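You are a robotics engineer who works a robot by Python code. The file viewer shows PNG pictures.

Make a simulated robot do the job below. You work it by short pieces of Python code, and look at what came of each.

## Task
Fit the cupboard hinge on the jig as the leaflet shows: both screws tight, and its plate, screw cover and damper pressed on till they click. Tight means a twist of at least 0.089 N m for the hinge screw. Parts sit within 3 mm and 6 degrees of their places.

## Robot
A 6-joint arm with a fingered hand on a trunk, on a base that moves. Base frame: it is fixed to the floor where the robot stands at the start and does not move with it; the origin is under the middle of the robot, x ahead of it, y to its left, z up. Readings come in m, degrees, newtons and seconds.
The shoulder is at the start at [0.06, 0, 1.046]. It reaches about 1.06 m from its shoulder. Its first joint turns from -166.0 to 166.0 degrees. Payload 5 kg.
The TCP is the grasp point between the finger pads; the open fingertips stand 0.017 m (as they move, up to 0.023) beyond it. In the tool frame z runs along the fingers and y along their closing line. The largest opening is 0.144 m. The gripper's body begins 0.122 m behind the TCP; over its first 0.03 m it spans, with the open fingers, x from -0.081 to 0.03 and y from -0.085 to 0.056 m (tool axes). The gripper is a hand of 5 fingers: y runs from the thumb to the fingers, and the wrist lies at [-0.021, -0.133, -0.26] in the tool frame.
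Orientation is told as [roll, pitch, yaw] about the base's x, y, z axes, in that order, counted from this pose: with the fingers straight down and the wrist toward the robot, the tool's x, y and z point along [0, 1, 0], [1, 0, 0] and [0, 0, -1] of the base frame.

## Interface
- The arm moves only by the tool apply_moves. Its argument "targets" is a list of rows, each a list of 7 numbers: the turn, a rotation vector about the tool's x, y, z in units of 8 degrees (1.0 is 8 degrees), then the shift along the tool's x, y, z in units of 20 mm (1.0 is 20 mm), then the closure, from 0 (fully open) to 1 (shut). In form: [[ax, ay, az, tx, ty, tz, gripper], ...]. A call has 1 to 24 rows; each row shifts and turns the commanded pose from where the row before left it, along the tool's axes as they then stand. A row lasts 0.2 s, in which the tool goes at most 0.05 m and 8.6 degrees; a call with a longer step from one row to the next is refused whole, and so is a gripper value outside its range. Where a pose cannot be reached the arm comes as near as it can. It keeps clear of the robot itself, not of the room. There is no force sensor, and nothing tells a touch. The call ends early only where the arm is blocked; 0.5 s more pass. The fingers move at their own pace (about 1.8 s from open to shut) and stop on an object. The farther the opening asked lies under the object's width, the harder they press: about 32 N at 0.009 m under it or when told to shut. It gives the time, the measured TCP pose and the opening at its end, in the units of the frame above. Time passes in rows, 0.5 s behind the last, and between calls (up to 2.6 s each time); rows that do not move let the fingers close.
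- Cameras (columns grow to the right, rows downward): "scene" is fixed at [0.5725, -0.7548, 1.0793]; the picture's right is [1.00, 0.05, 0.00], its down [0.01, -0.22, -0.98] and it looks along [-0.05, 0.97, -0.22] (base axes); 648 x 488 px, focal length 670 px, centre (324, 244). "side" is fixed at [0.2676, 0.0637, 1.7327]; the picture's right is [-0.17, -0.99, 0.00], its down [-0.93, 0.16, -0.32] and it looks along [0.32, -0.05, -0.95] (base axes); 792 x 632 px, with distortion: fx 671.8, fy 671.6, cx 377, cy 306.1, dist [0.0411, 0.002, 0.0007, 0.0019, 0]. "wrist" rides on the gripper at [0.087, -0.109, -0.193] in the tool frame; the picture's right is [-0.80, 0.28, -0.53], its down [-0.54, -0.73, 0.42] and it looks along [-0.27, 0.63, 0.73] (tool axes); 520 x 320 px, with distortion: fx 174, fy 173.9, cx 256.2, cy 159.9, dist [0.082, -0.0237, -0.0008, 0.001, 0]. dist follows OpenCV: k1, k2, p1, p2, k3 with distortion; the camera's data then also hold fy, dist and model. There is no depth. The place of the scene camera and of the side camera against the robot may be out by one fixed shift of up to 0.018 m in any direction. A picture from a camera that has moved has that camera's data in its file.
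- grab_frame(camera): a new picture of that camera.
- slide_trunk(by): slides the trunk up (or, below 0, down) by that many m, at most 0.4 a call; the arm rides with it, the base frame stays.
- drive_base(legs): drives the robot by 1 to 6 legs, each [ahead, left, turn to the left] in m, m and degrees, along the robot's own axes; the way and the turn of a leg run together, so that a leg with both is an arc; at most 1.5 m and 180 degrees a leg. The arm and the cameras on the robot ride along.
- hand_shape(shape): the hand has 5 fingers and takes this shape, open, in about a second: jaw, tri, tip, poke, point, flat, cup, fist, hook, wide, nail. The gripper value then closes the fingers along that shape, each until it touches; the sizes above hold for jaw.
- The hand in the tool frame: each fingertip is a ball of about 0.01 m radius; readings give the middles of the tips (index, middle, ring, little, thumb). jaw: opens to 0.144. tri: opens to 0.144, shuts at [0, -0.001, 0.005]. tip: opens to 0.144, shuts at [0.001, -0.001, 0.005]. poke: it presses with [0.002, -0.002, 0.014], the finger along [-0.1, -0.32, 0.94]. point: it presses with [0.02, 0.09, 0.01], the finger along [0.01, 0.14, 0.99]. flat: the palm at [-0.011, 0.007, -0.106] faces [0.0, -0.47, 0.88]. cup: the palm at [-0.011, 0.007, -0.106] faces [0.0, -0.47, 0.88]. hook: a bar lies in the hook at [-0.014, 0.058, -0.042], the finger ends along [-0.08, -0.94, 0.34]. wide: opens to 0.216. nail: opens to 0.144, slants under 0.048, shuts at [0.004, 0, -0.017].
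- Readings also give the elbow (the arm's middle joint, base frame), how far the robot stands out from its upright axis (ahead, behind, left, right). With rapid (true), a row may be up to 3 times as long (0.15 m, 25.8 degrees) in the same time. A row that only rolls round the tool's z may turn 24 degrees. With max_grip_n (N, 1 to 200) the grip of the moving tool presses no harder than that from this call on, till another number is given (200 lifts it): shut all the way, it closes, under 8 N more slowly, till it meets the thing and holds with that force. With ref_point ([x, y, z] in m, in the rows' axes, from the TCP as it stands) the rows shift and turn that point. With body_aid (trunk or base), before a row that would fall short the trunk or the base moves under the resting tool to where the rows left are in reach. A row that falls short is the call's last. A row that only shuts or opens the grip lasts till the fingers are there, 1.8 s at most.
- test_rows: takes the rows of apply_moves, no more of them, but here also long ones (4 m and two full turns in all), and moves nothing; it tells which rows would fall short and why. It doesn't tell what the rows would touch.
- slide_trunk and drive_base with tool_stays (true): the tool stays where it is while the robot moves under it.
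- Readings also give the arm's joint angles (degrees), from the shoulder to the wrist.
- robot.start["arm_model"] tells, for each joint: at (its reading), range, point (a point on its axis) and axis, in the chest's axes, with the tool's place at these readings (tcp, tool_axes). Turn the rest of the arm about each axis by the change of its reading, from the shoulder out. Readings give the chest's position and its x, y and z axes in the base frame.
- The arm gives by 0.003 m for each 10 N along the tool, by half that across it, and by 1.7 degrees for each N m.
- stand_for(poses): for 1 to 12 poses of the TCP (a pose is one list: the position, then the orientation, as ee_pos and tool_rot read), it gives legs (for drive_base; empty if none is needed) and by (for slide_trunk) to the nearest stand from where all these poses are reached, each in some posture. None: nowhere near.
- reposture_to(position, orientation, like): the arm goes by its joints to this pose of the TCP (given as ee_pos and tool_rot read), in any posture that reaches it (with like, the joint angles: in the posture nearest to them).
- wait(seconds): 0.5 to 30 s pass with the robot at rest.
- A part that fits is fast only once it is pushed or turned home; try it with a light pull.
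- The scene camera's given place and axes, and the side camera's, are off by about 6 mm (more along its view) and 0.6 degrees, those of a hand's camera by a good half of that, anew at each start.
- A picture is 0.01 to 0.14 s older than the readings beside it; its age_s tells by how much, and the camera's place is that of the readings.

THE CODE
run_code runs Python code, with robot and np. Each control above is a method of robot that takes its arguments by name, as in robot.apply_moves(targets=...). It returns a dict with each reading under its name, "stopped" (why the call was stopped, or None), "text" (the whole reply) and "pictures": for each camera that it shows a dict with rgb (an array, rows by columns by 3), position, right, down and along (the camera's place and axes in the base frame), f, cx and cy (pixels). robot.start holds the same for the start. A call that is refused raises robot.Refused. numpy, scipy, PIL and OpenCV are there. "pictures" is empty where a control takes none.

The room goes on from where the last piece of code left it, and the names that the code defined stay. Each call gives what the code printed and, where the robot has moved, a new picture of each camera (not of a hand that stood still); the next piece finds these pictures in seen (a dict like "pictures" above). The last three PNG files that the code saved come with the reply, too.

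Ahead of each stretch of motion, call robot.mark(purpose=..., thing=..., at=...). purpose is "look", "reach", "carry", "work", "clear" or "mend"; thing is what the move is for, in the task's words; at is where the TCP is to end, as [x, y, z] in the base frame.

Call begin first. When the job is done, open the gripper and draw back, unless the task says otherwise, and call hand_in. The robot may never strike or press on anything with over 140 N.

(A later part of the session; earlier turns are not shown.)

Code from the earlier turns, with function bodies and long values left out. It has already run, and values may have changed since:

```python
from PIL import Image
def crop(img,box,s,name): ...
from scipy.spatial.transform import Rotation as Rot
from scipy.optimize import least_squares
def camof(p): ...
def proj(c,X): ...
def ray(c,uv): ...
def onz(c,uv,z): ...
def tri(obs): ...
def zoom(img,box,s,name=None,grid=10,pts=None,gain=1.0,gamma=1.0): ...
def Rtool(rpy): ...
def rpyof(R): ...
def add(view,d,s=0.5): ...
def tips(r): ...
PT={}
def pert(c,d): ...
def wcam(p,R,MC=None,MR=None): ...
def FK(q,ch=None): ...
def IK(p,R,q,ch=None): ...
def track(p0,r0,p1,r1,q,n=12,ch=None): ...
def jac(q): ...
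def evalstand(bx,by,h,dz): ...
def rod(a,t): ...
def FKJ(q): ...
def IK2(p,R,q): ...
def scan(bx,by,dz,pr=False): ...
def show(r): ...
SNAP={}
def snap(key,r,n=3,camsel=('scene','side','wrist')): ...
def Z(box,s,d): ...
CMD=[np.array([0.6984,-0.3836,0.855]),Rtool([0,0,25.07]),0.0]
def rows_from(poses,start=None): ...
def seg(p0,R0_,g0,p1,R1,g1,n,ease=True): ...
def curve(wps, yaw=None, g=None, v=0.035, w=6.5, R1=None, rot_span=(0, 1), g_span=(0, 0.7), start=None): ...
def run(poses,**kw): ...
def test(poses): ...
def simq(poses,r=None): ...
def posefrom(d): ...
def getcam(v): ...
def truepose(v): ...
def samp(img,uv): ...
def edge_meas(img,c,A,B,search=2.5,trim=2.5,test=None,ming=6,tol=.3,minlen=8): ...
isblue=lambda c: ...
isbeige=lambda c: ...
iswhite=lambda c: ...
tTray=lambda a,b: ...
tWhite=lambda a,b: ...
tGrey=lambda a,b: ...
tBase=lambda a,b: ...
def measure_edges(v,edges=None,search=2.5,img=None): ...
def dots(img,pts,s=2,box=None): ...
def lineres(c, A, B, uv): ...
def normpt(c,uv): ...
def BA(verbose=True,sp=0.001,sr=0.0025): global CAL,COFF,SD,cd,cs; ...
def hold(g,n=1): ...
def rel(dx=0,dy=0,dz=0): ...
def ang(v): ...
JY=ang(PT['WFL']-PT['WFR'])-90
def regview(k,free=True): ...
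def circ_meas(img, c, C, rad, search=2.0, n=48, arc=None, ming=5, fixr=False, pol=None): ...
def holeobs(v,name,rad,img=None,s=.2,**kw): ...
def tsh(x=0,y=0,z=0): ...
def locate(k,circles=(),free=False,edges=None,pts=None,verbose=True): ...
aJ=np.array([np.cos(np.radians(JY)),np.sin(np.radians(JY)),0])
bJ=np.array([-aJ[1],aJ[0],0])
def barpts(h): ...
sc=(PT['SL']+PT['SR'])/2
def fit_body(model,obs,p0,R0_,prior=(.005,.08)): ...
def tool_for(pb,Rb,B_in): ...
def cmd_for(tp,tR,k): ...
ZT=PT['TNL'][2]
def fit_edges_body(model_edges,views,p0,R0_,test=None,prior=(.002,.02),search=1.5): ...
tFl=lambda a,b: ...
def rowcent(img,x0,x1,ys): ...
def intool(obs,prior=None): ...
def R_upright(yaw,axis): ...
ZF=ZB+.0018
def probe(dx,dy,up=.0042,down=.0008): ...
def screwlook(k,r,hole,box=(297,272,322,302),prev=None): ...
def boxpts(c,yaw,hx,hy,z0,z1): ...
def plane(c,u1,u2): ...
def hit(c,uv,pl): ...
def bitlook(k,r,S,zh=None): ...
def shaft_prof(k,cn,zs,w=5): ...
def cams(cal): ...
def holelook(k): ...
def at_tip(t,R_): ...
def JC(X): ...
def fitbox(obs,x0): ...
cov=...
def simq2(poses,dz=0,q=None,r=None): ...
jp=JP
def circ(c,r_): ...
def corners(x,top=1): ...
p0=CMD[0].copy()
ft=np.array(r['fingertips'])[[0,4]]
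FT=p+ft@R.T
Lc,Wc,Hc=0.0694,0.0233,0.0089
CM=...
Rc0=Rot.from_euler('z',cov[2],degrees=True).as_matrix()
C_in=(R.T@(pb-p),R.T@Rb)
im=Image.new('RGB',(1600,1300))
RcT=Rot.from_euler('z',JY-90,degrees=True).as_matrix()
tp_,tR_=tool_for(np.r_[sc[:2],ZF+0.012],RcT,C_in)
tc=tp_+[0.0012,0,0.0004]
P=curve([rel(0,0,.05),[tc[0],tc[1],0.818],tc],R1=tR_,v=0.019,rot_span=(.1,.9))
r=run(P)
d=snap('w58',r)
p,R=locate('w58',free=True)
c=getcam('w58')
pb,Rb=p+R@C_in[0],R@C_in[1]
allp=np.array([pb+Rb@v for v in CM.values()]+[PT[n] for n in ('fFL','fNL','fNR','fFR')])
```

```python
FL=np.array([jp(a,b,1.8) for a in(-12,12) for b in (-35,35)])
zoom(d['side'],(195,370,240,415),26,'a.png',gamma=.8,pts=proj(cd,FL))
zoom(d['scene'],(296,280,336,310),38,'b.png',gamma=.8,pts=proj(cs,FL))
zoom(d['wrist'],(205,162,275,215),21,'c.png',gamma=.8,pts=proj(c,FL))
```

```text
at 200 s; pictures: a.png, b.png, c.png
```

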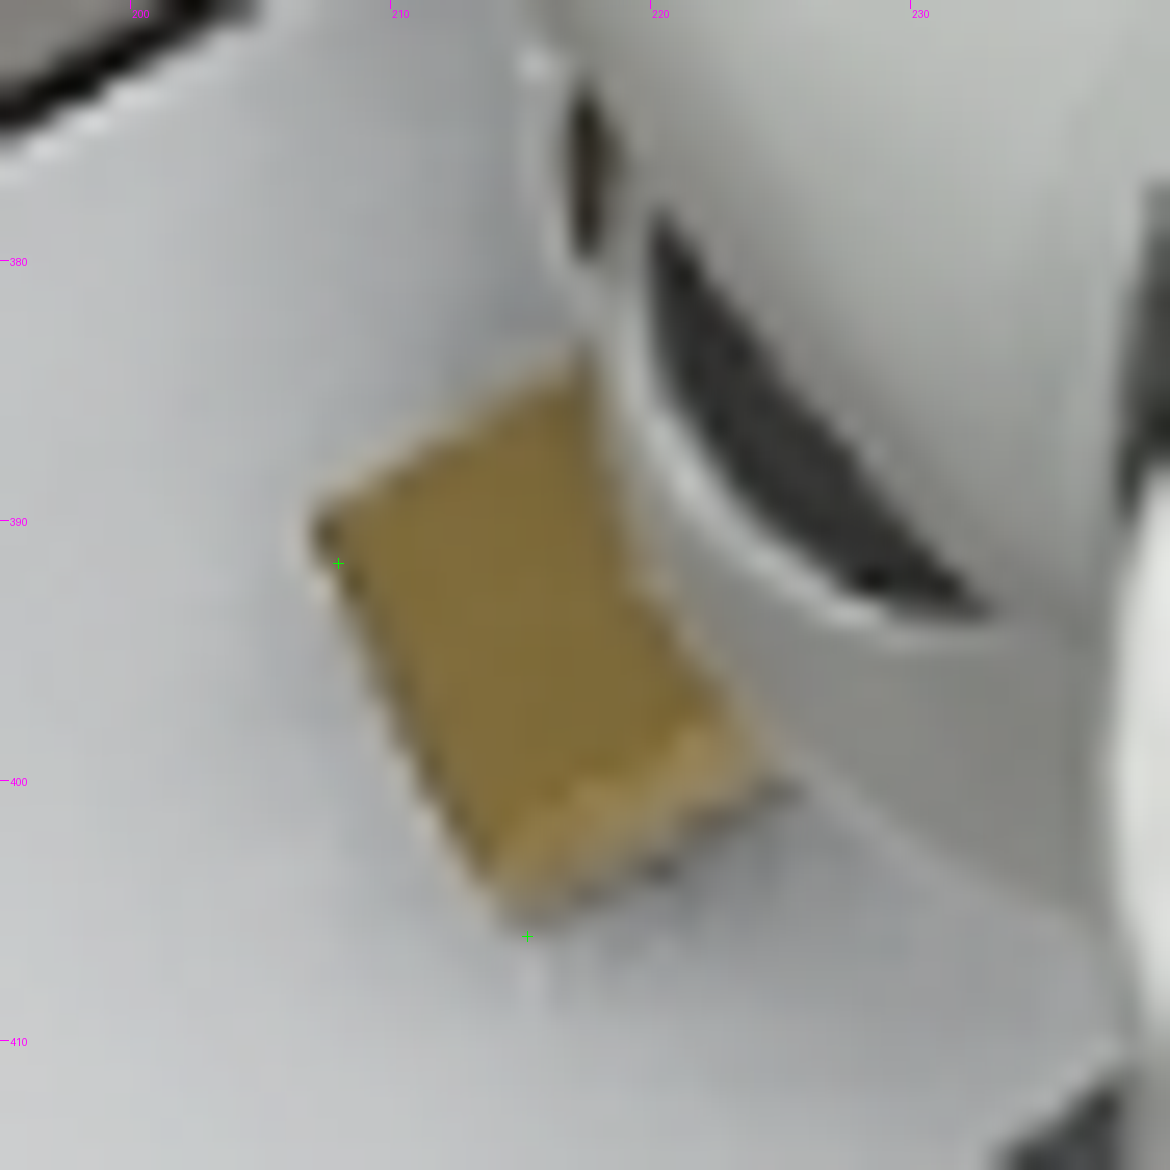

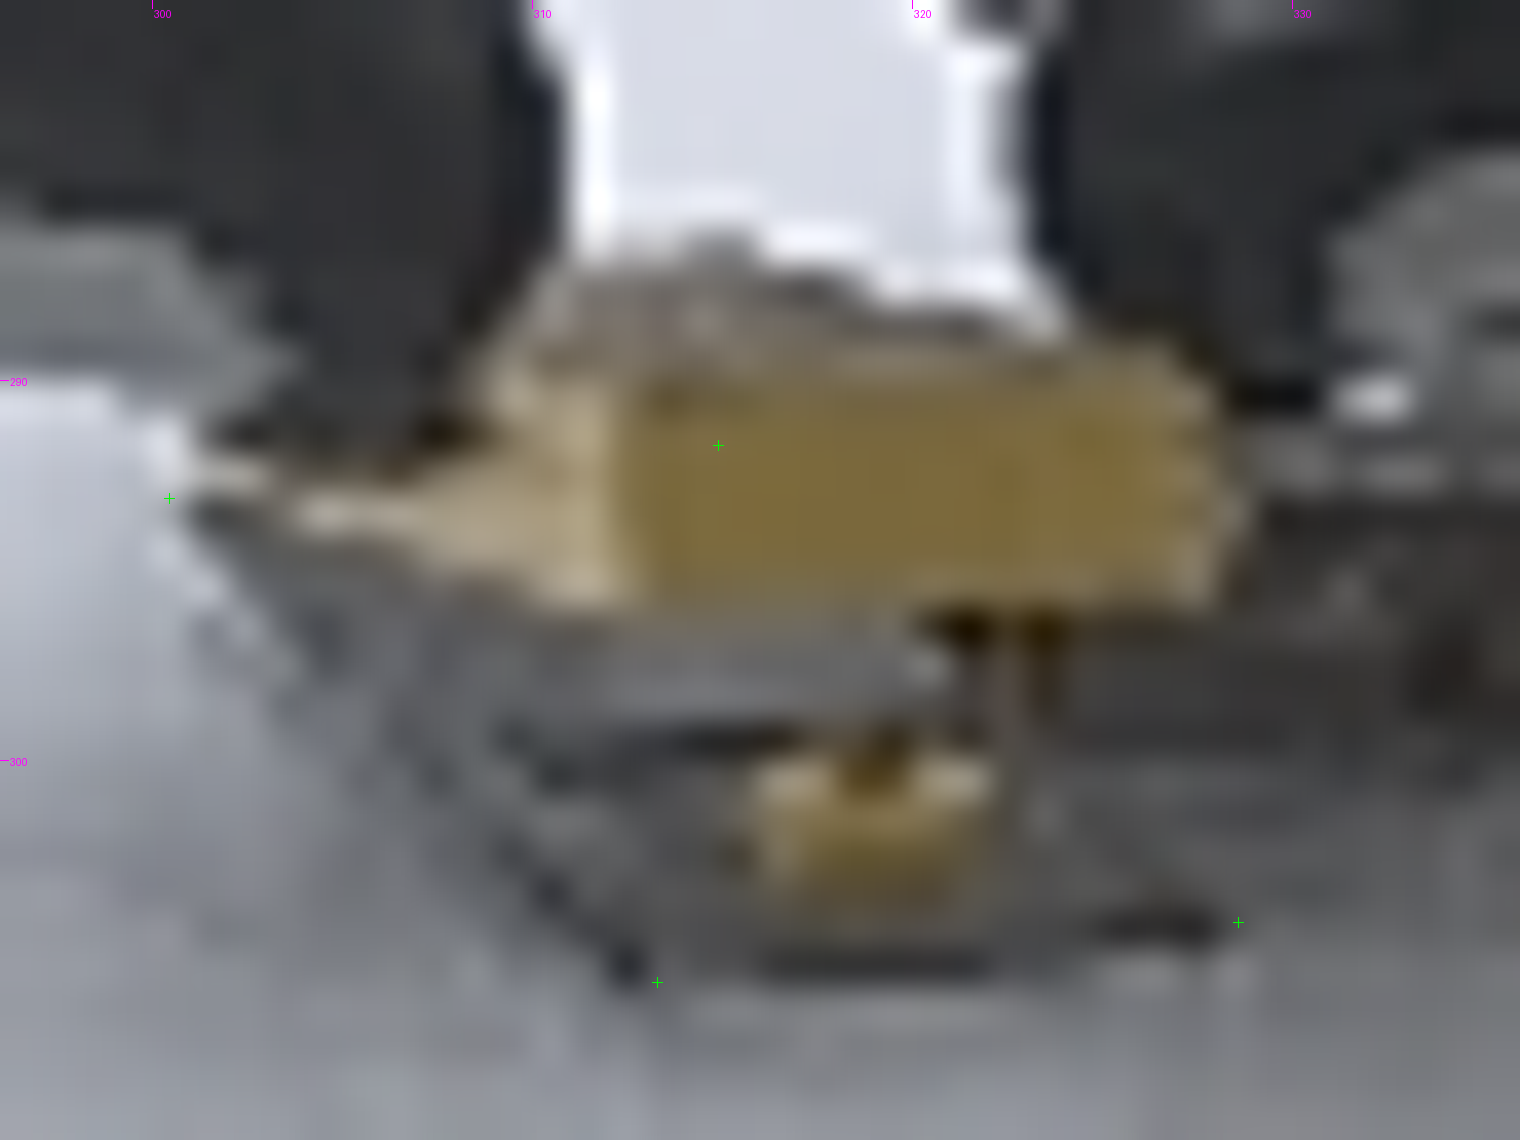

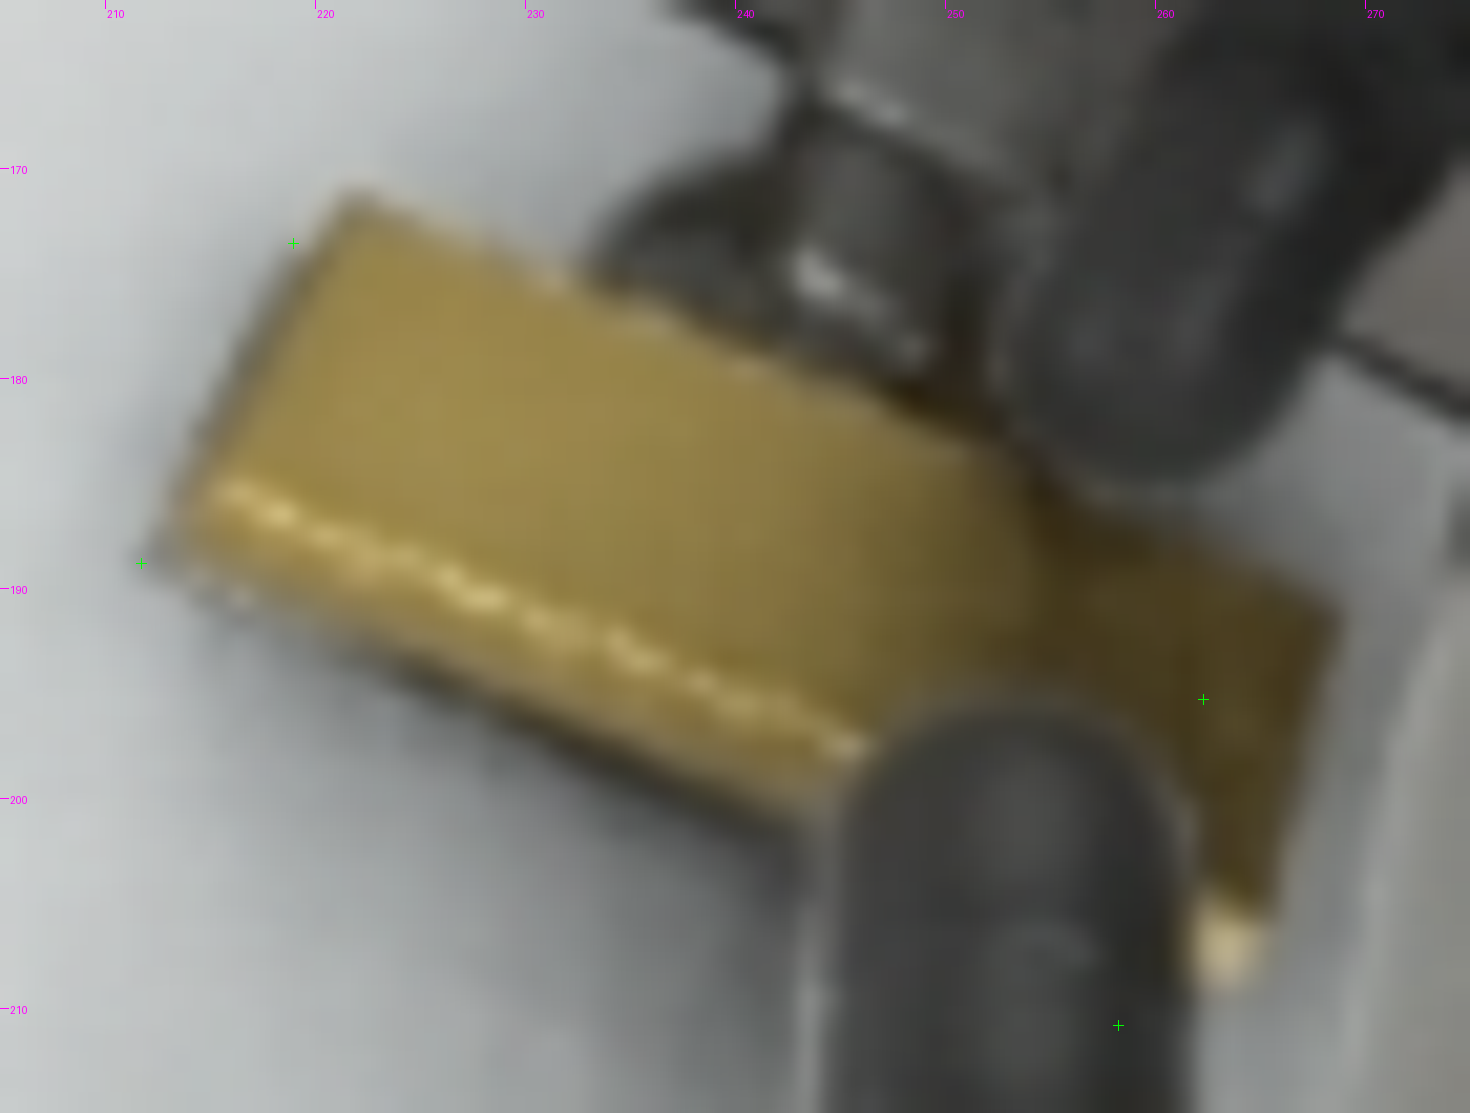

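```python
pb,Rb=fit_body(CM,[(cs,{'pmt':(312.2,289.6),'pmb':(312.6,296.2),'ppt':(327.6,288.7),'ppb':(328,295.6),'mmb':(300.8,292.8),'mpt':(315.2,286.3)}),
  (cd,{'mpt':(206.6,389.4),'mmt':(213.3,403.6),'mmb':(214.8,405.6)}),(c,{'mpt':(221.8,170.7),'mmt':(214.8,185),'mmb':(213,188.7),'ppt':(269.2,190.8),'pmt':(265,207.5,.8)})],pb,Rb,prior=(.01,.4))
for n,v in CM.items(): print(n,JC(pb+Rb@v).round(1))
p,R=truepose('w58'); C_in2=(R.T@(pb-p),R.T@Rb); print(C_in2[0]*1e3); ft=np.array(r['fingertips'])[[0,4]]; print([JC(p+R@x).round(1) for x in ft])
```

```text
body [0.5082 0.2445 0.7806] [ -2.52 -11.45 -70.9 ] sd [0.2 0.2 0.3] [0.5 1.  0.3] max res 2.2
ppb [ 10.3 -35.3  16.1]
ppt [ 10.7 -33.5  24.8]
pmb [-13.  -34.4  17.1]
pmt [-12.6 -32.7  25.8]
mpb [12.1 32.7  2.3]
mpt [12.5 34.5 11. ]
mmb [-11.2  33.6   3.3]
mmt [-10.7  35.3  12. ]
[14.6914 -1.7993  3.5526]
[array([ 18. , -14.3,  27.1]), array([-20.9, -12.2,  31. ])]
at 200 s; pictures: none, as the robot has not moved
```

```python
print(least_squares(lambda x:proj(cs,jp(x[0],-24,x[1]))-(344.5,286),[40,25]).x)
gpt=np.array([0.004,-0.0018,-0.0065])  # nail point in tool
G0=CMD[0]+CMD[1]@gpt; R1=Rot.from_euler('z',1.4,degrees=True).as_matrix()@CMD[1]
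G1=G0+aJ*0.0008+bJ*(-0.0003)+[0,0,-0.0045]
P=curve([G1-R1@gpt],R1=R1,v=0.0016); r=run(P)
def covlook(k,r):
    global d,p,R,c
    d=snap(k,r); p,R=locate(k,free=True); c=getcam(k)
    FL2=np.vstack([FL,FL+[0,0,Hc]])
    zoom(d['side'],(195,370,240,415),26,'a.png',gamma=.8,pts=proj(cd,FL2))
    zoom(d['scene'],(296,280,336,310),38,'b.png',gamma=.8,pts=proj(cs,FL2))
    zoom(d['wrist'],(205,162,275,215),21,'c.png',gamma=.8,pts=proj(c,FL2))
covlook('w59',r)
```

```text
[41.1874 24.5791]
t 200.8 pos [0.5149, 0.2321, 0.778] rot [4.4, 1.0, 19.3] err mm [-2.7  1.7 -1.4] open 0.0161 q [-52.9, 16.8, 0.0, 105.2, -56.6, 50.1, 75.9] stop None
w59 true [0.5156 0.2313 0.7784] [ 4.38  0.97 19.3 ] -cmd mm [-2.   0.8 -1. ] sd [0.4 0.3 0.3] edges 5 maxres 0.8
at 201 s; pictures: scene, wrist, side, a.png, b.png, c.png
```

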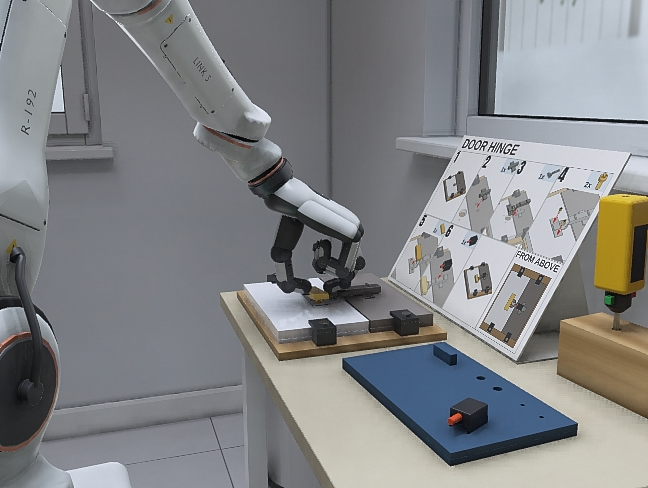

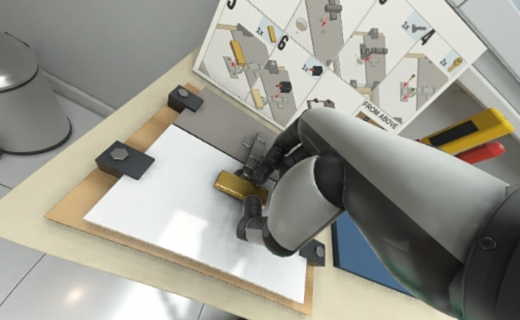

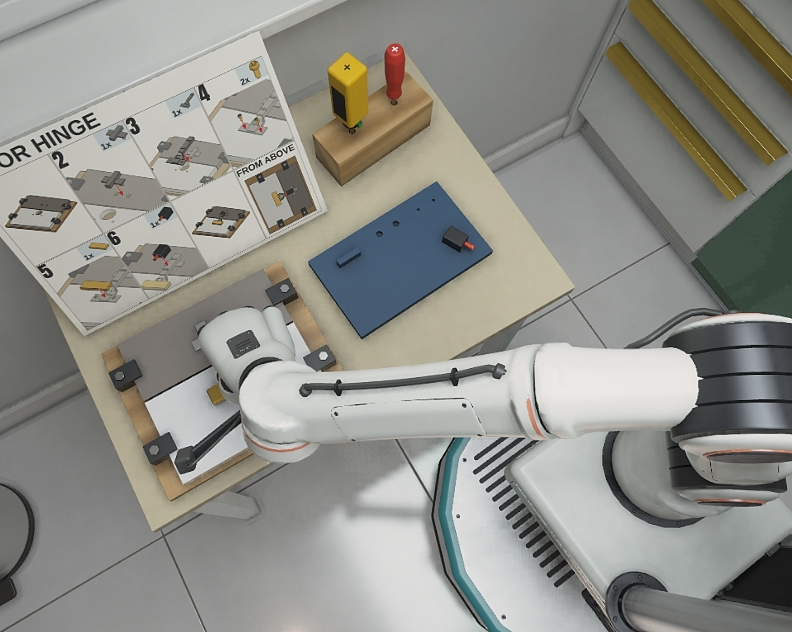

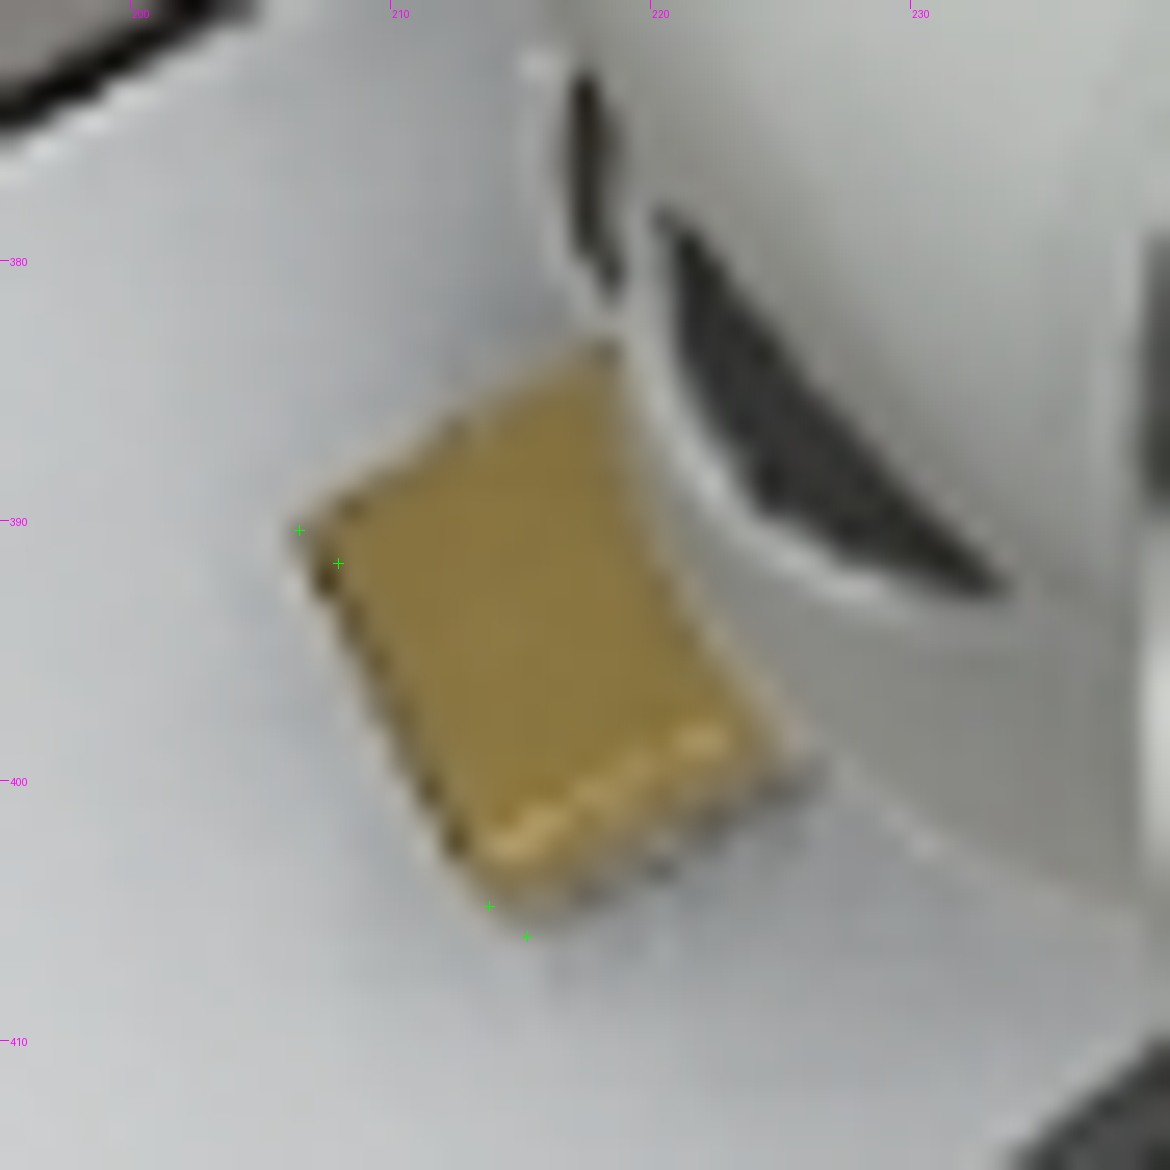

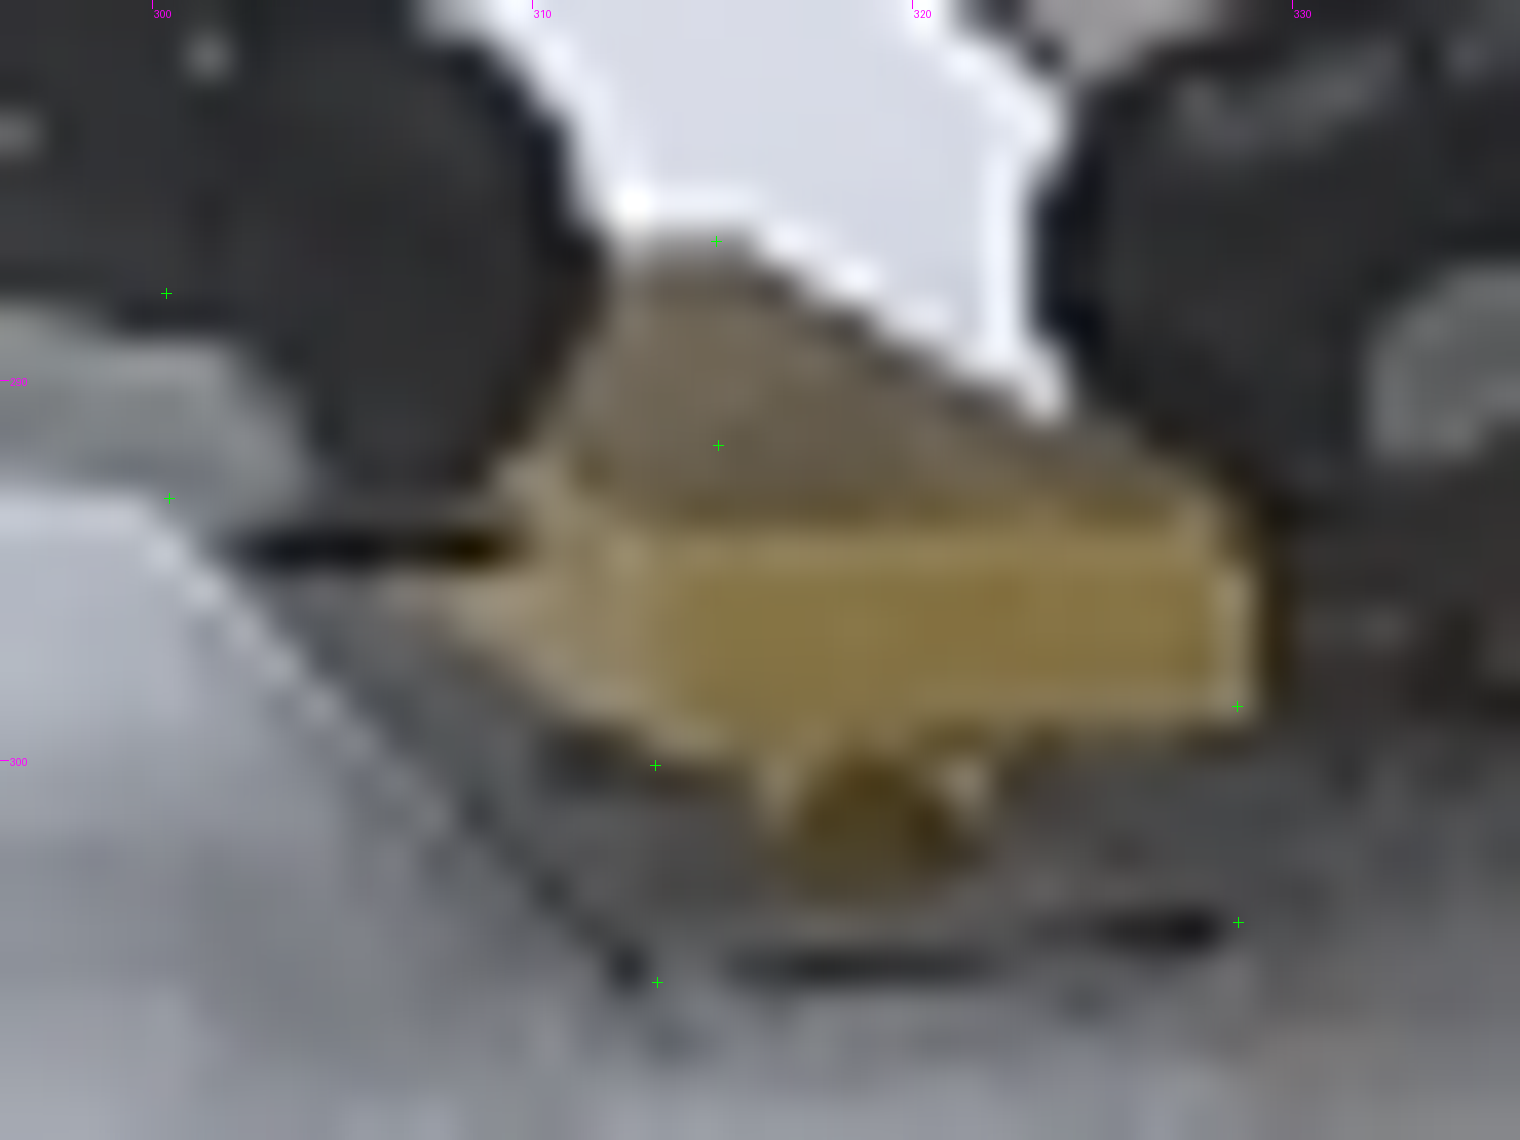

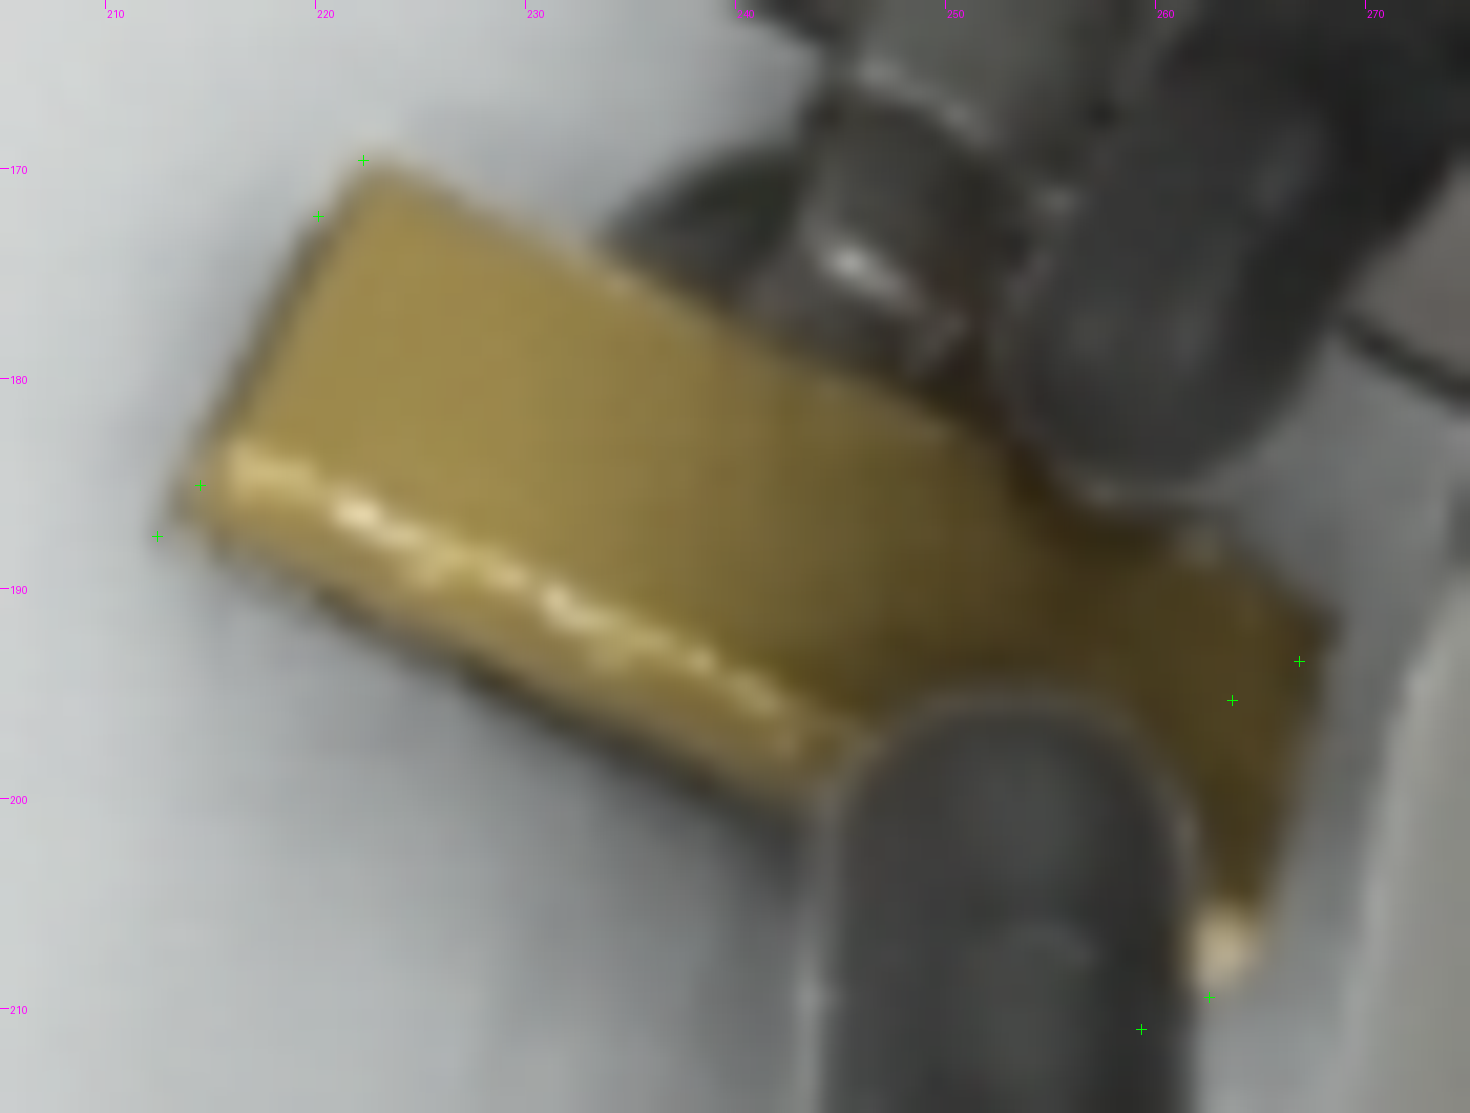

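```python
G0=CMD[0]+CMD[1]@gpt; R1=Rot.from_euler('z',0.4,degrees=True).as_matrix()@CMD[1]
G1=G0+aJ*(-0.0004)+bJ*(-0.0004)+[0,0,-0.0015]; P=curve([G1-R1@gpt],R1=R1,v=0.0016)
P+=curve([P[-1][0]+[0,0,-0.005]],v=0.0016,start=P[-1]); r=run(P); print(r['fingertips'])
covlook('w60',r)
```

```text
t 202.1 pos [0.5165, 0.2319, 0.773] rot [4.3, 1.0, 19.4] err mm [-0.9  2.   0.1] open 0.0158 q [-52.9, 17.2, 0.0, 105.6, -57.1, 49.3, 77.0] stop None
[[0.0048, 0.0167, -0.0161], [-0.0118, -0.0047, -0.0804], [-0.0356, -0.0063, -0.0912], [-0.0521, -0.0083, -0.0992], [0.0042, -0.0221, -0.0184]]
w60 true [0.5162 0.231  0.7721] [ 4.34  0.99 19.37] -cmd mm [-1.2  1.1 -0.8] sd [0.4 0.3 0.2] edges 5 maxres 0.9
at 202 s; pictures: scene, wrist, side, a.png, b.png, c.png
```

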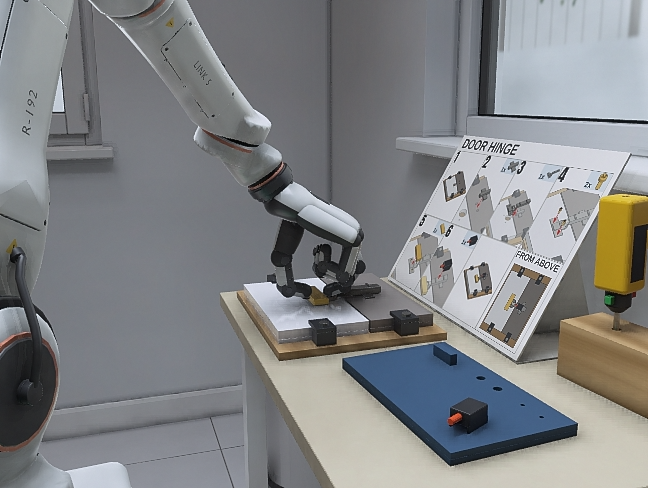

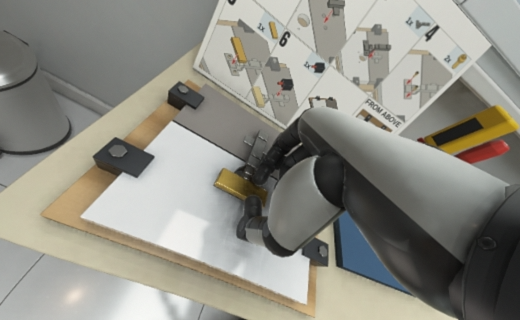

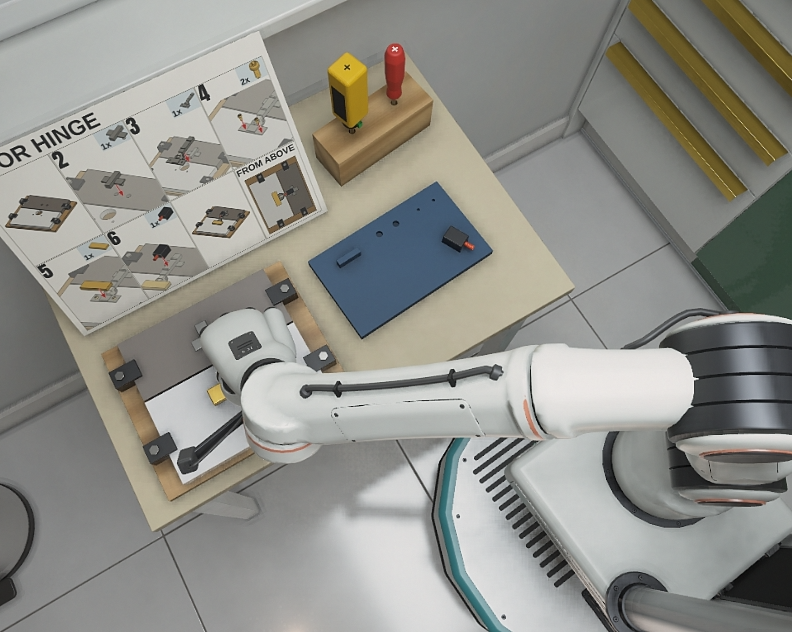

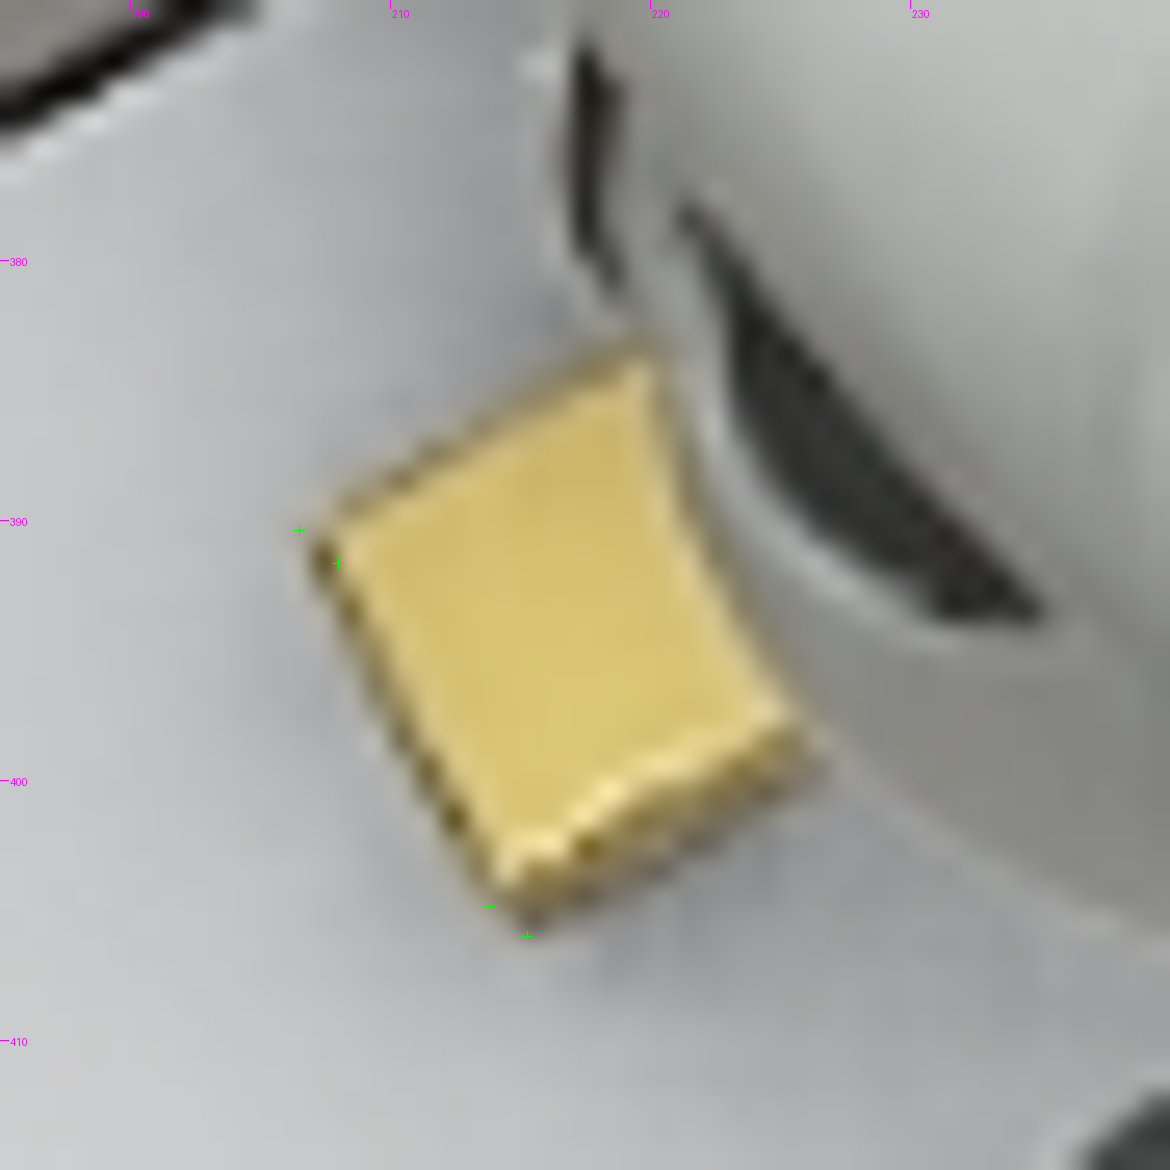

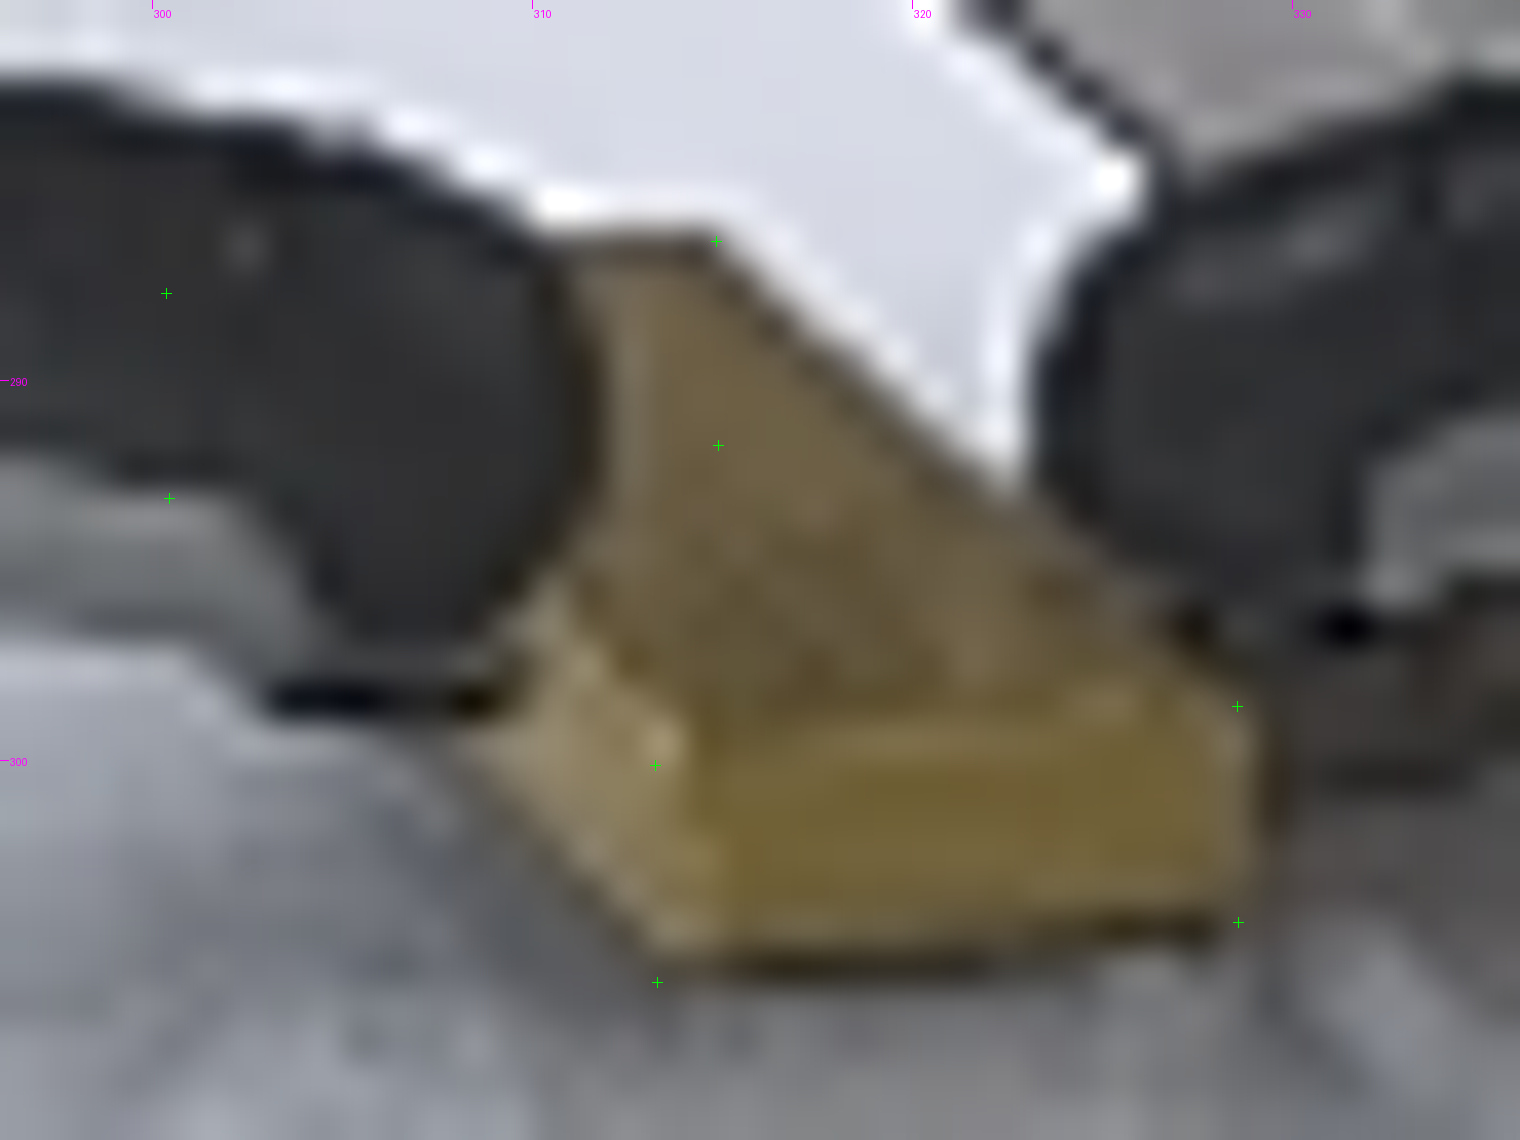

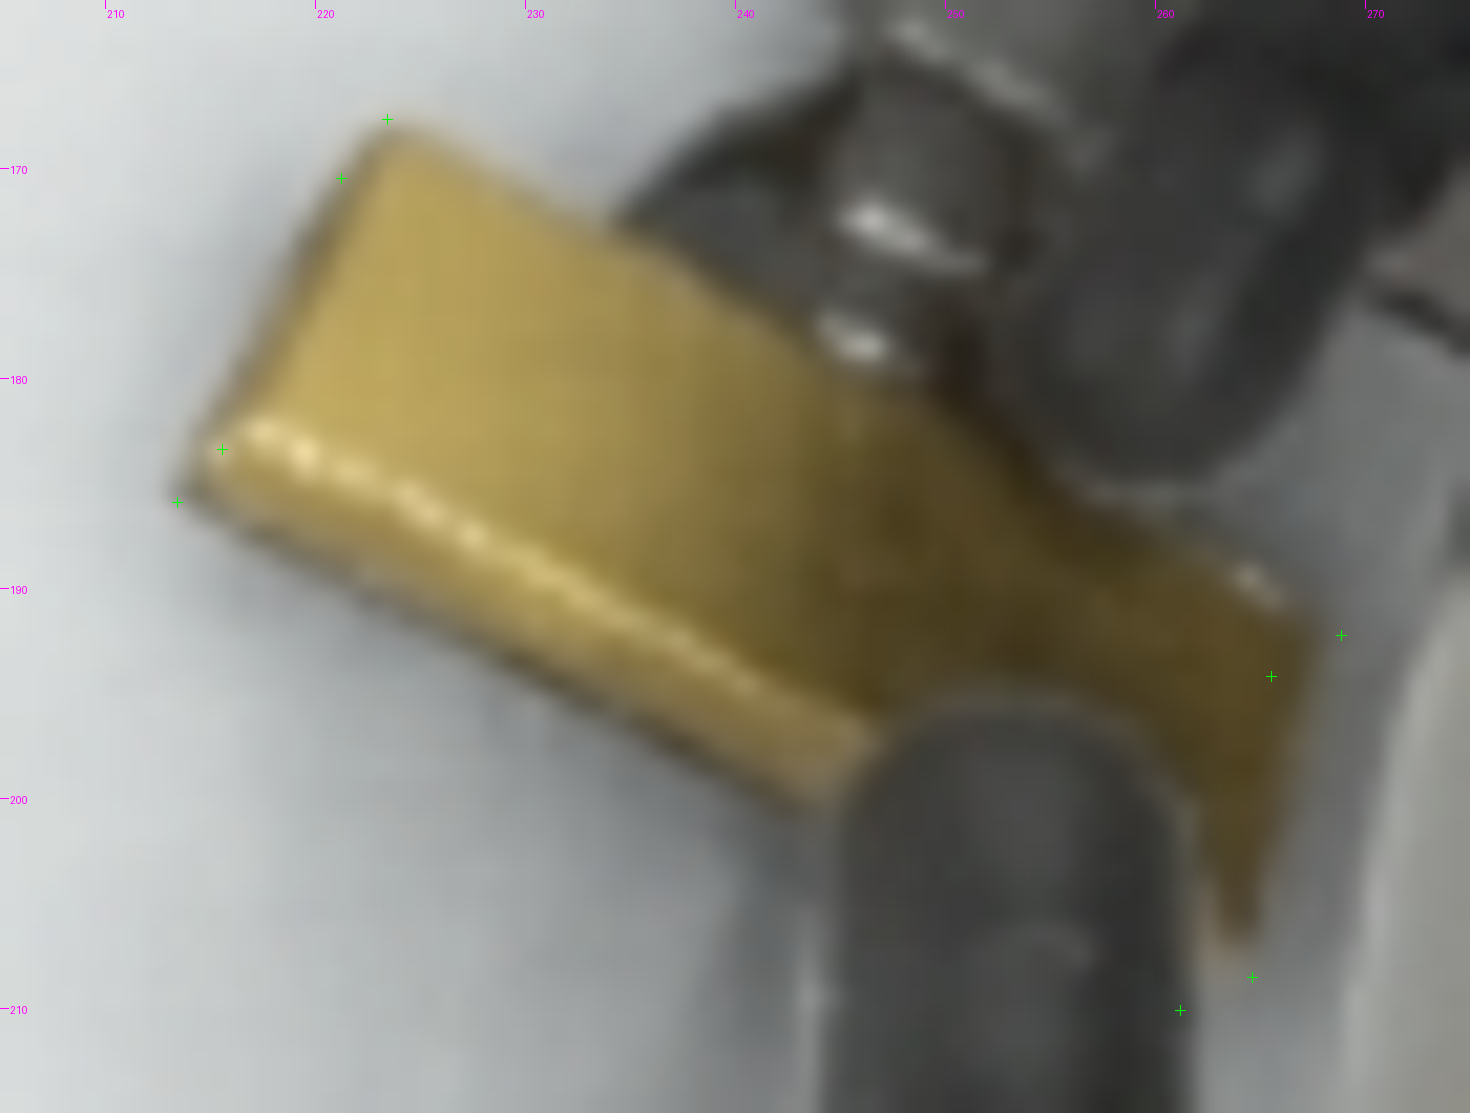

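```python
ZC0=CMD[0].copy()
robot.mark(purpose="work",thing="screw cover (press till it clicks)",at=list(np.round(rel(0,0,-.009),4)))
P=curve([rel(-0.0004,-0.0002,-0.009)],v=0.002); P+=[P[-1]]*2; r=run(P,max_grip_n=10); print(r['fingertips'])
covlook('w61',r)
im=Image.new('RGB',(1600,1200))
for i,k in enumerate(('w60','w61')): im.paste(zoom(SNAP[k]['scene'],(275,272,365,312),15,gamma=.7),(0,600*i))
im.save('a.png')
```

```text
t 203.6 pos [0.516, 0.23, 0.7704] rot [4.7, 1.0, 19.5] err mm [-1.   0.3  6.5] open 0.0179 q [-52.9, 17.4, 0.0, 105.7, -57.2, 48.9, 77.4] stop None
[[0.0048, 0.0167, -0.0161], [-0.0118, -0.004, -0.0827], [-0.0365, -0.0061, -0.092], [-0.0526, -0.0087, -0.1006], [0.0042, -0.0221, -0.0184]]
w61 true [0.5158 0.231  0.7708] [ 4.68  0.93 19.42] -cmd mm [-1.2  1.2  6.9] sd [0.4 0.3 0.2] edges 5 maxres 1.0
at 204 s; pictures: scene, wrist, side, b.png, c.png, a.png
```

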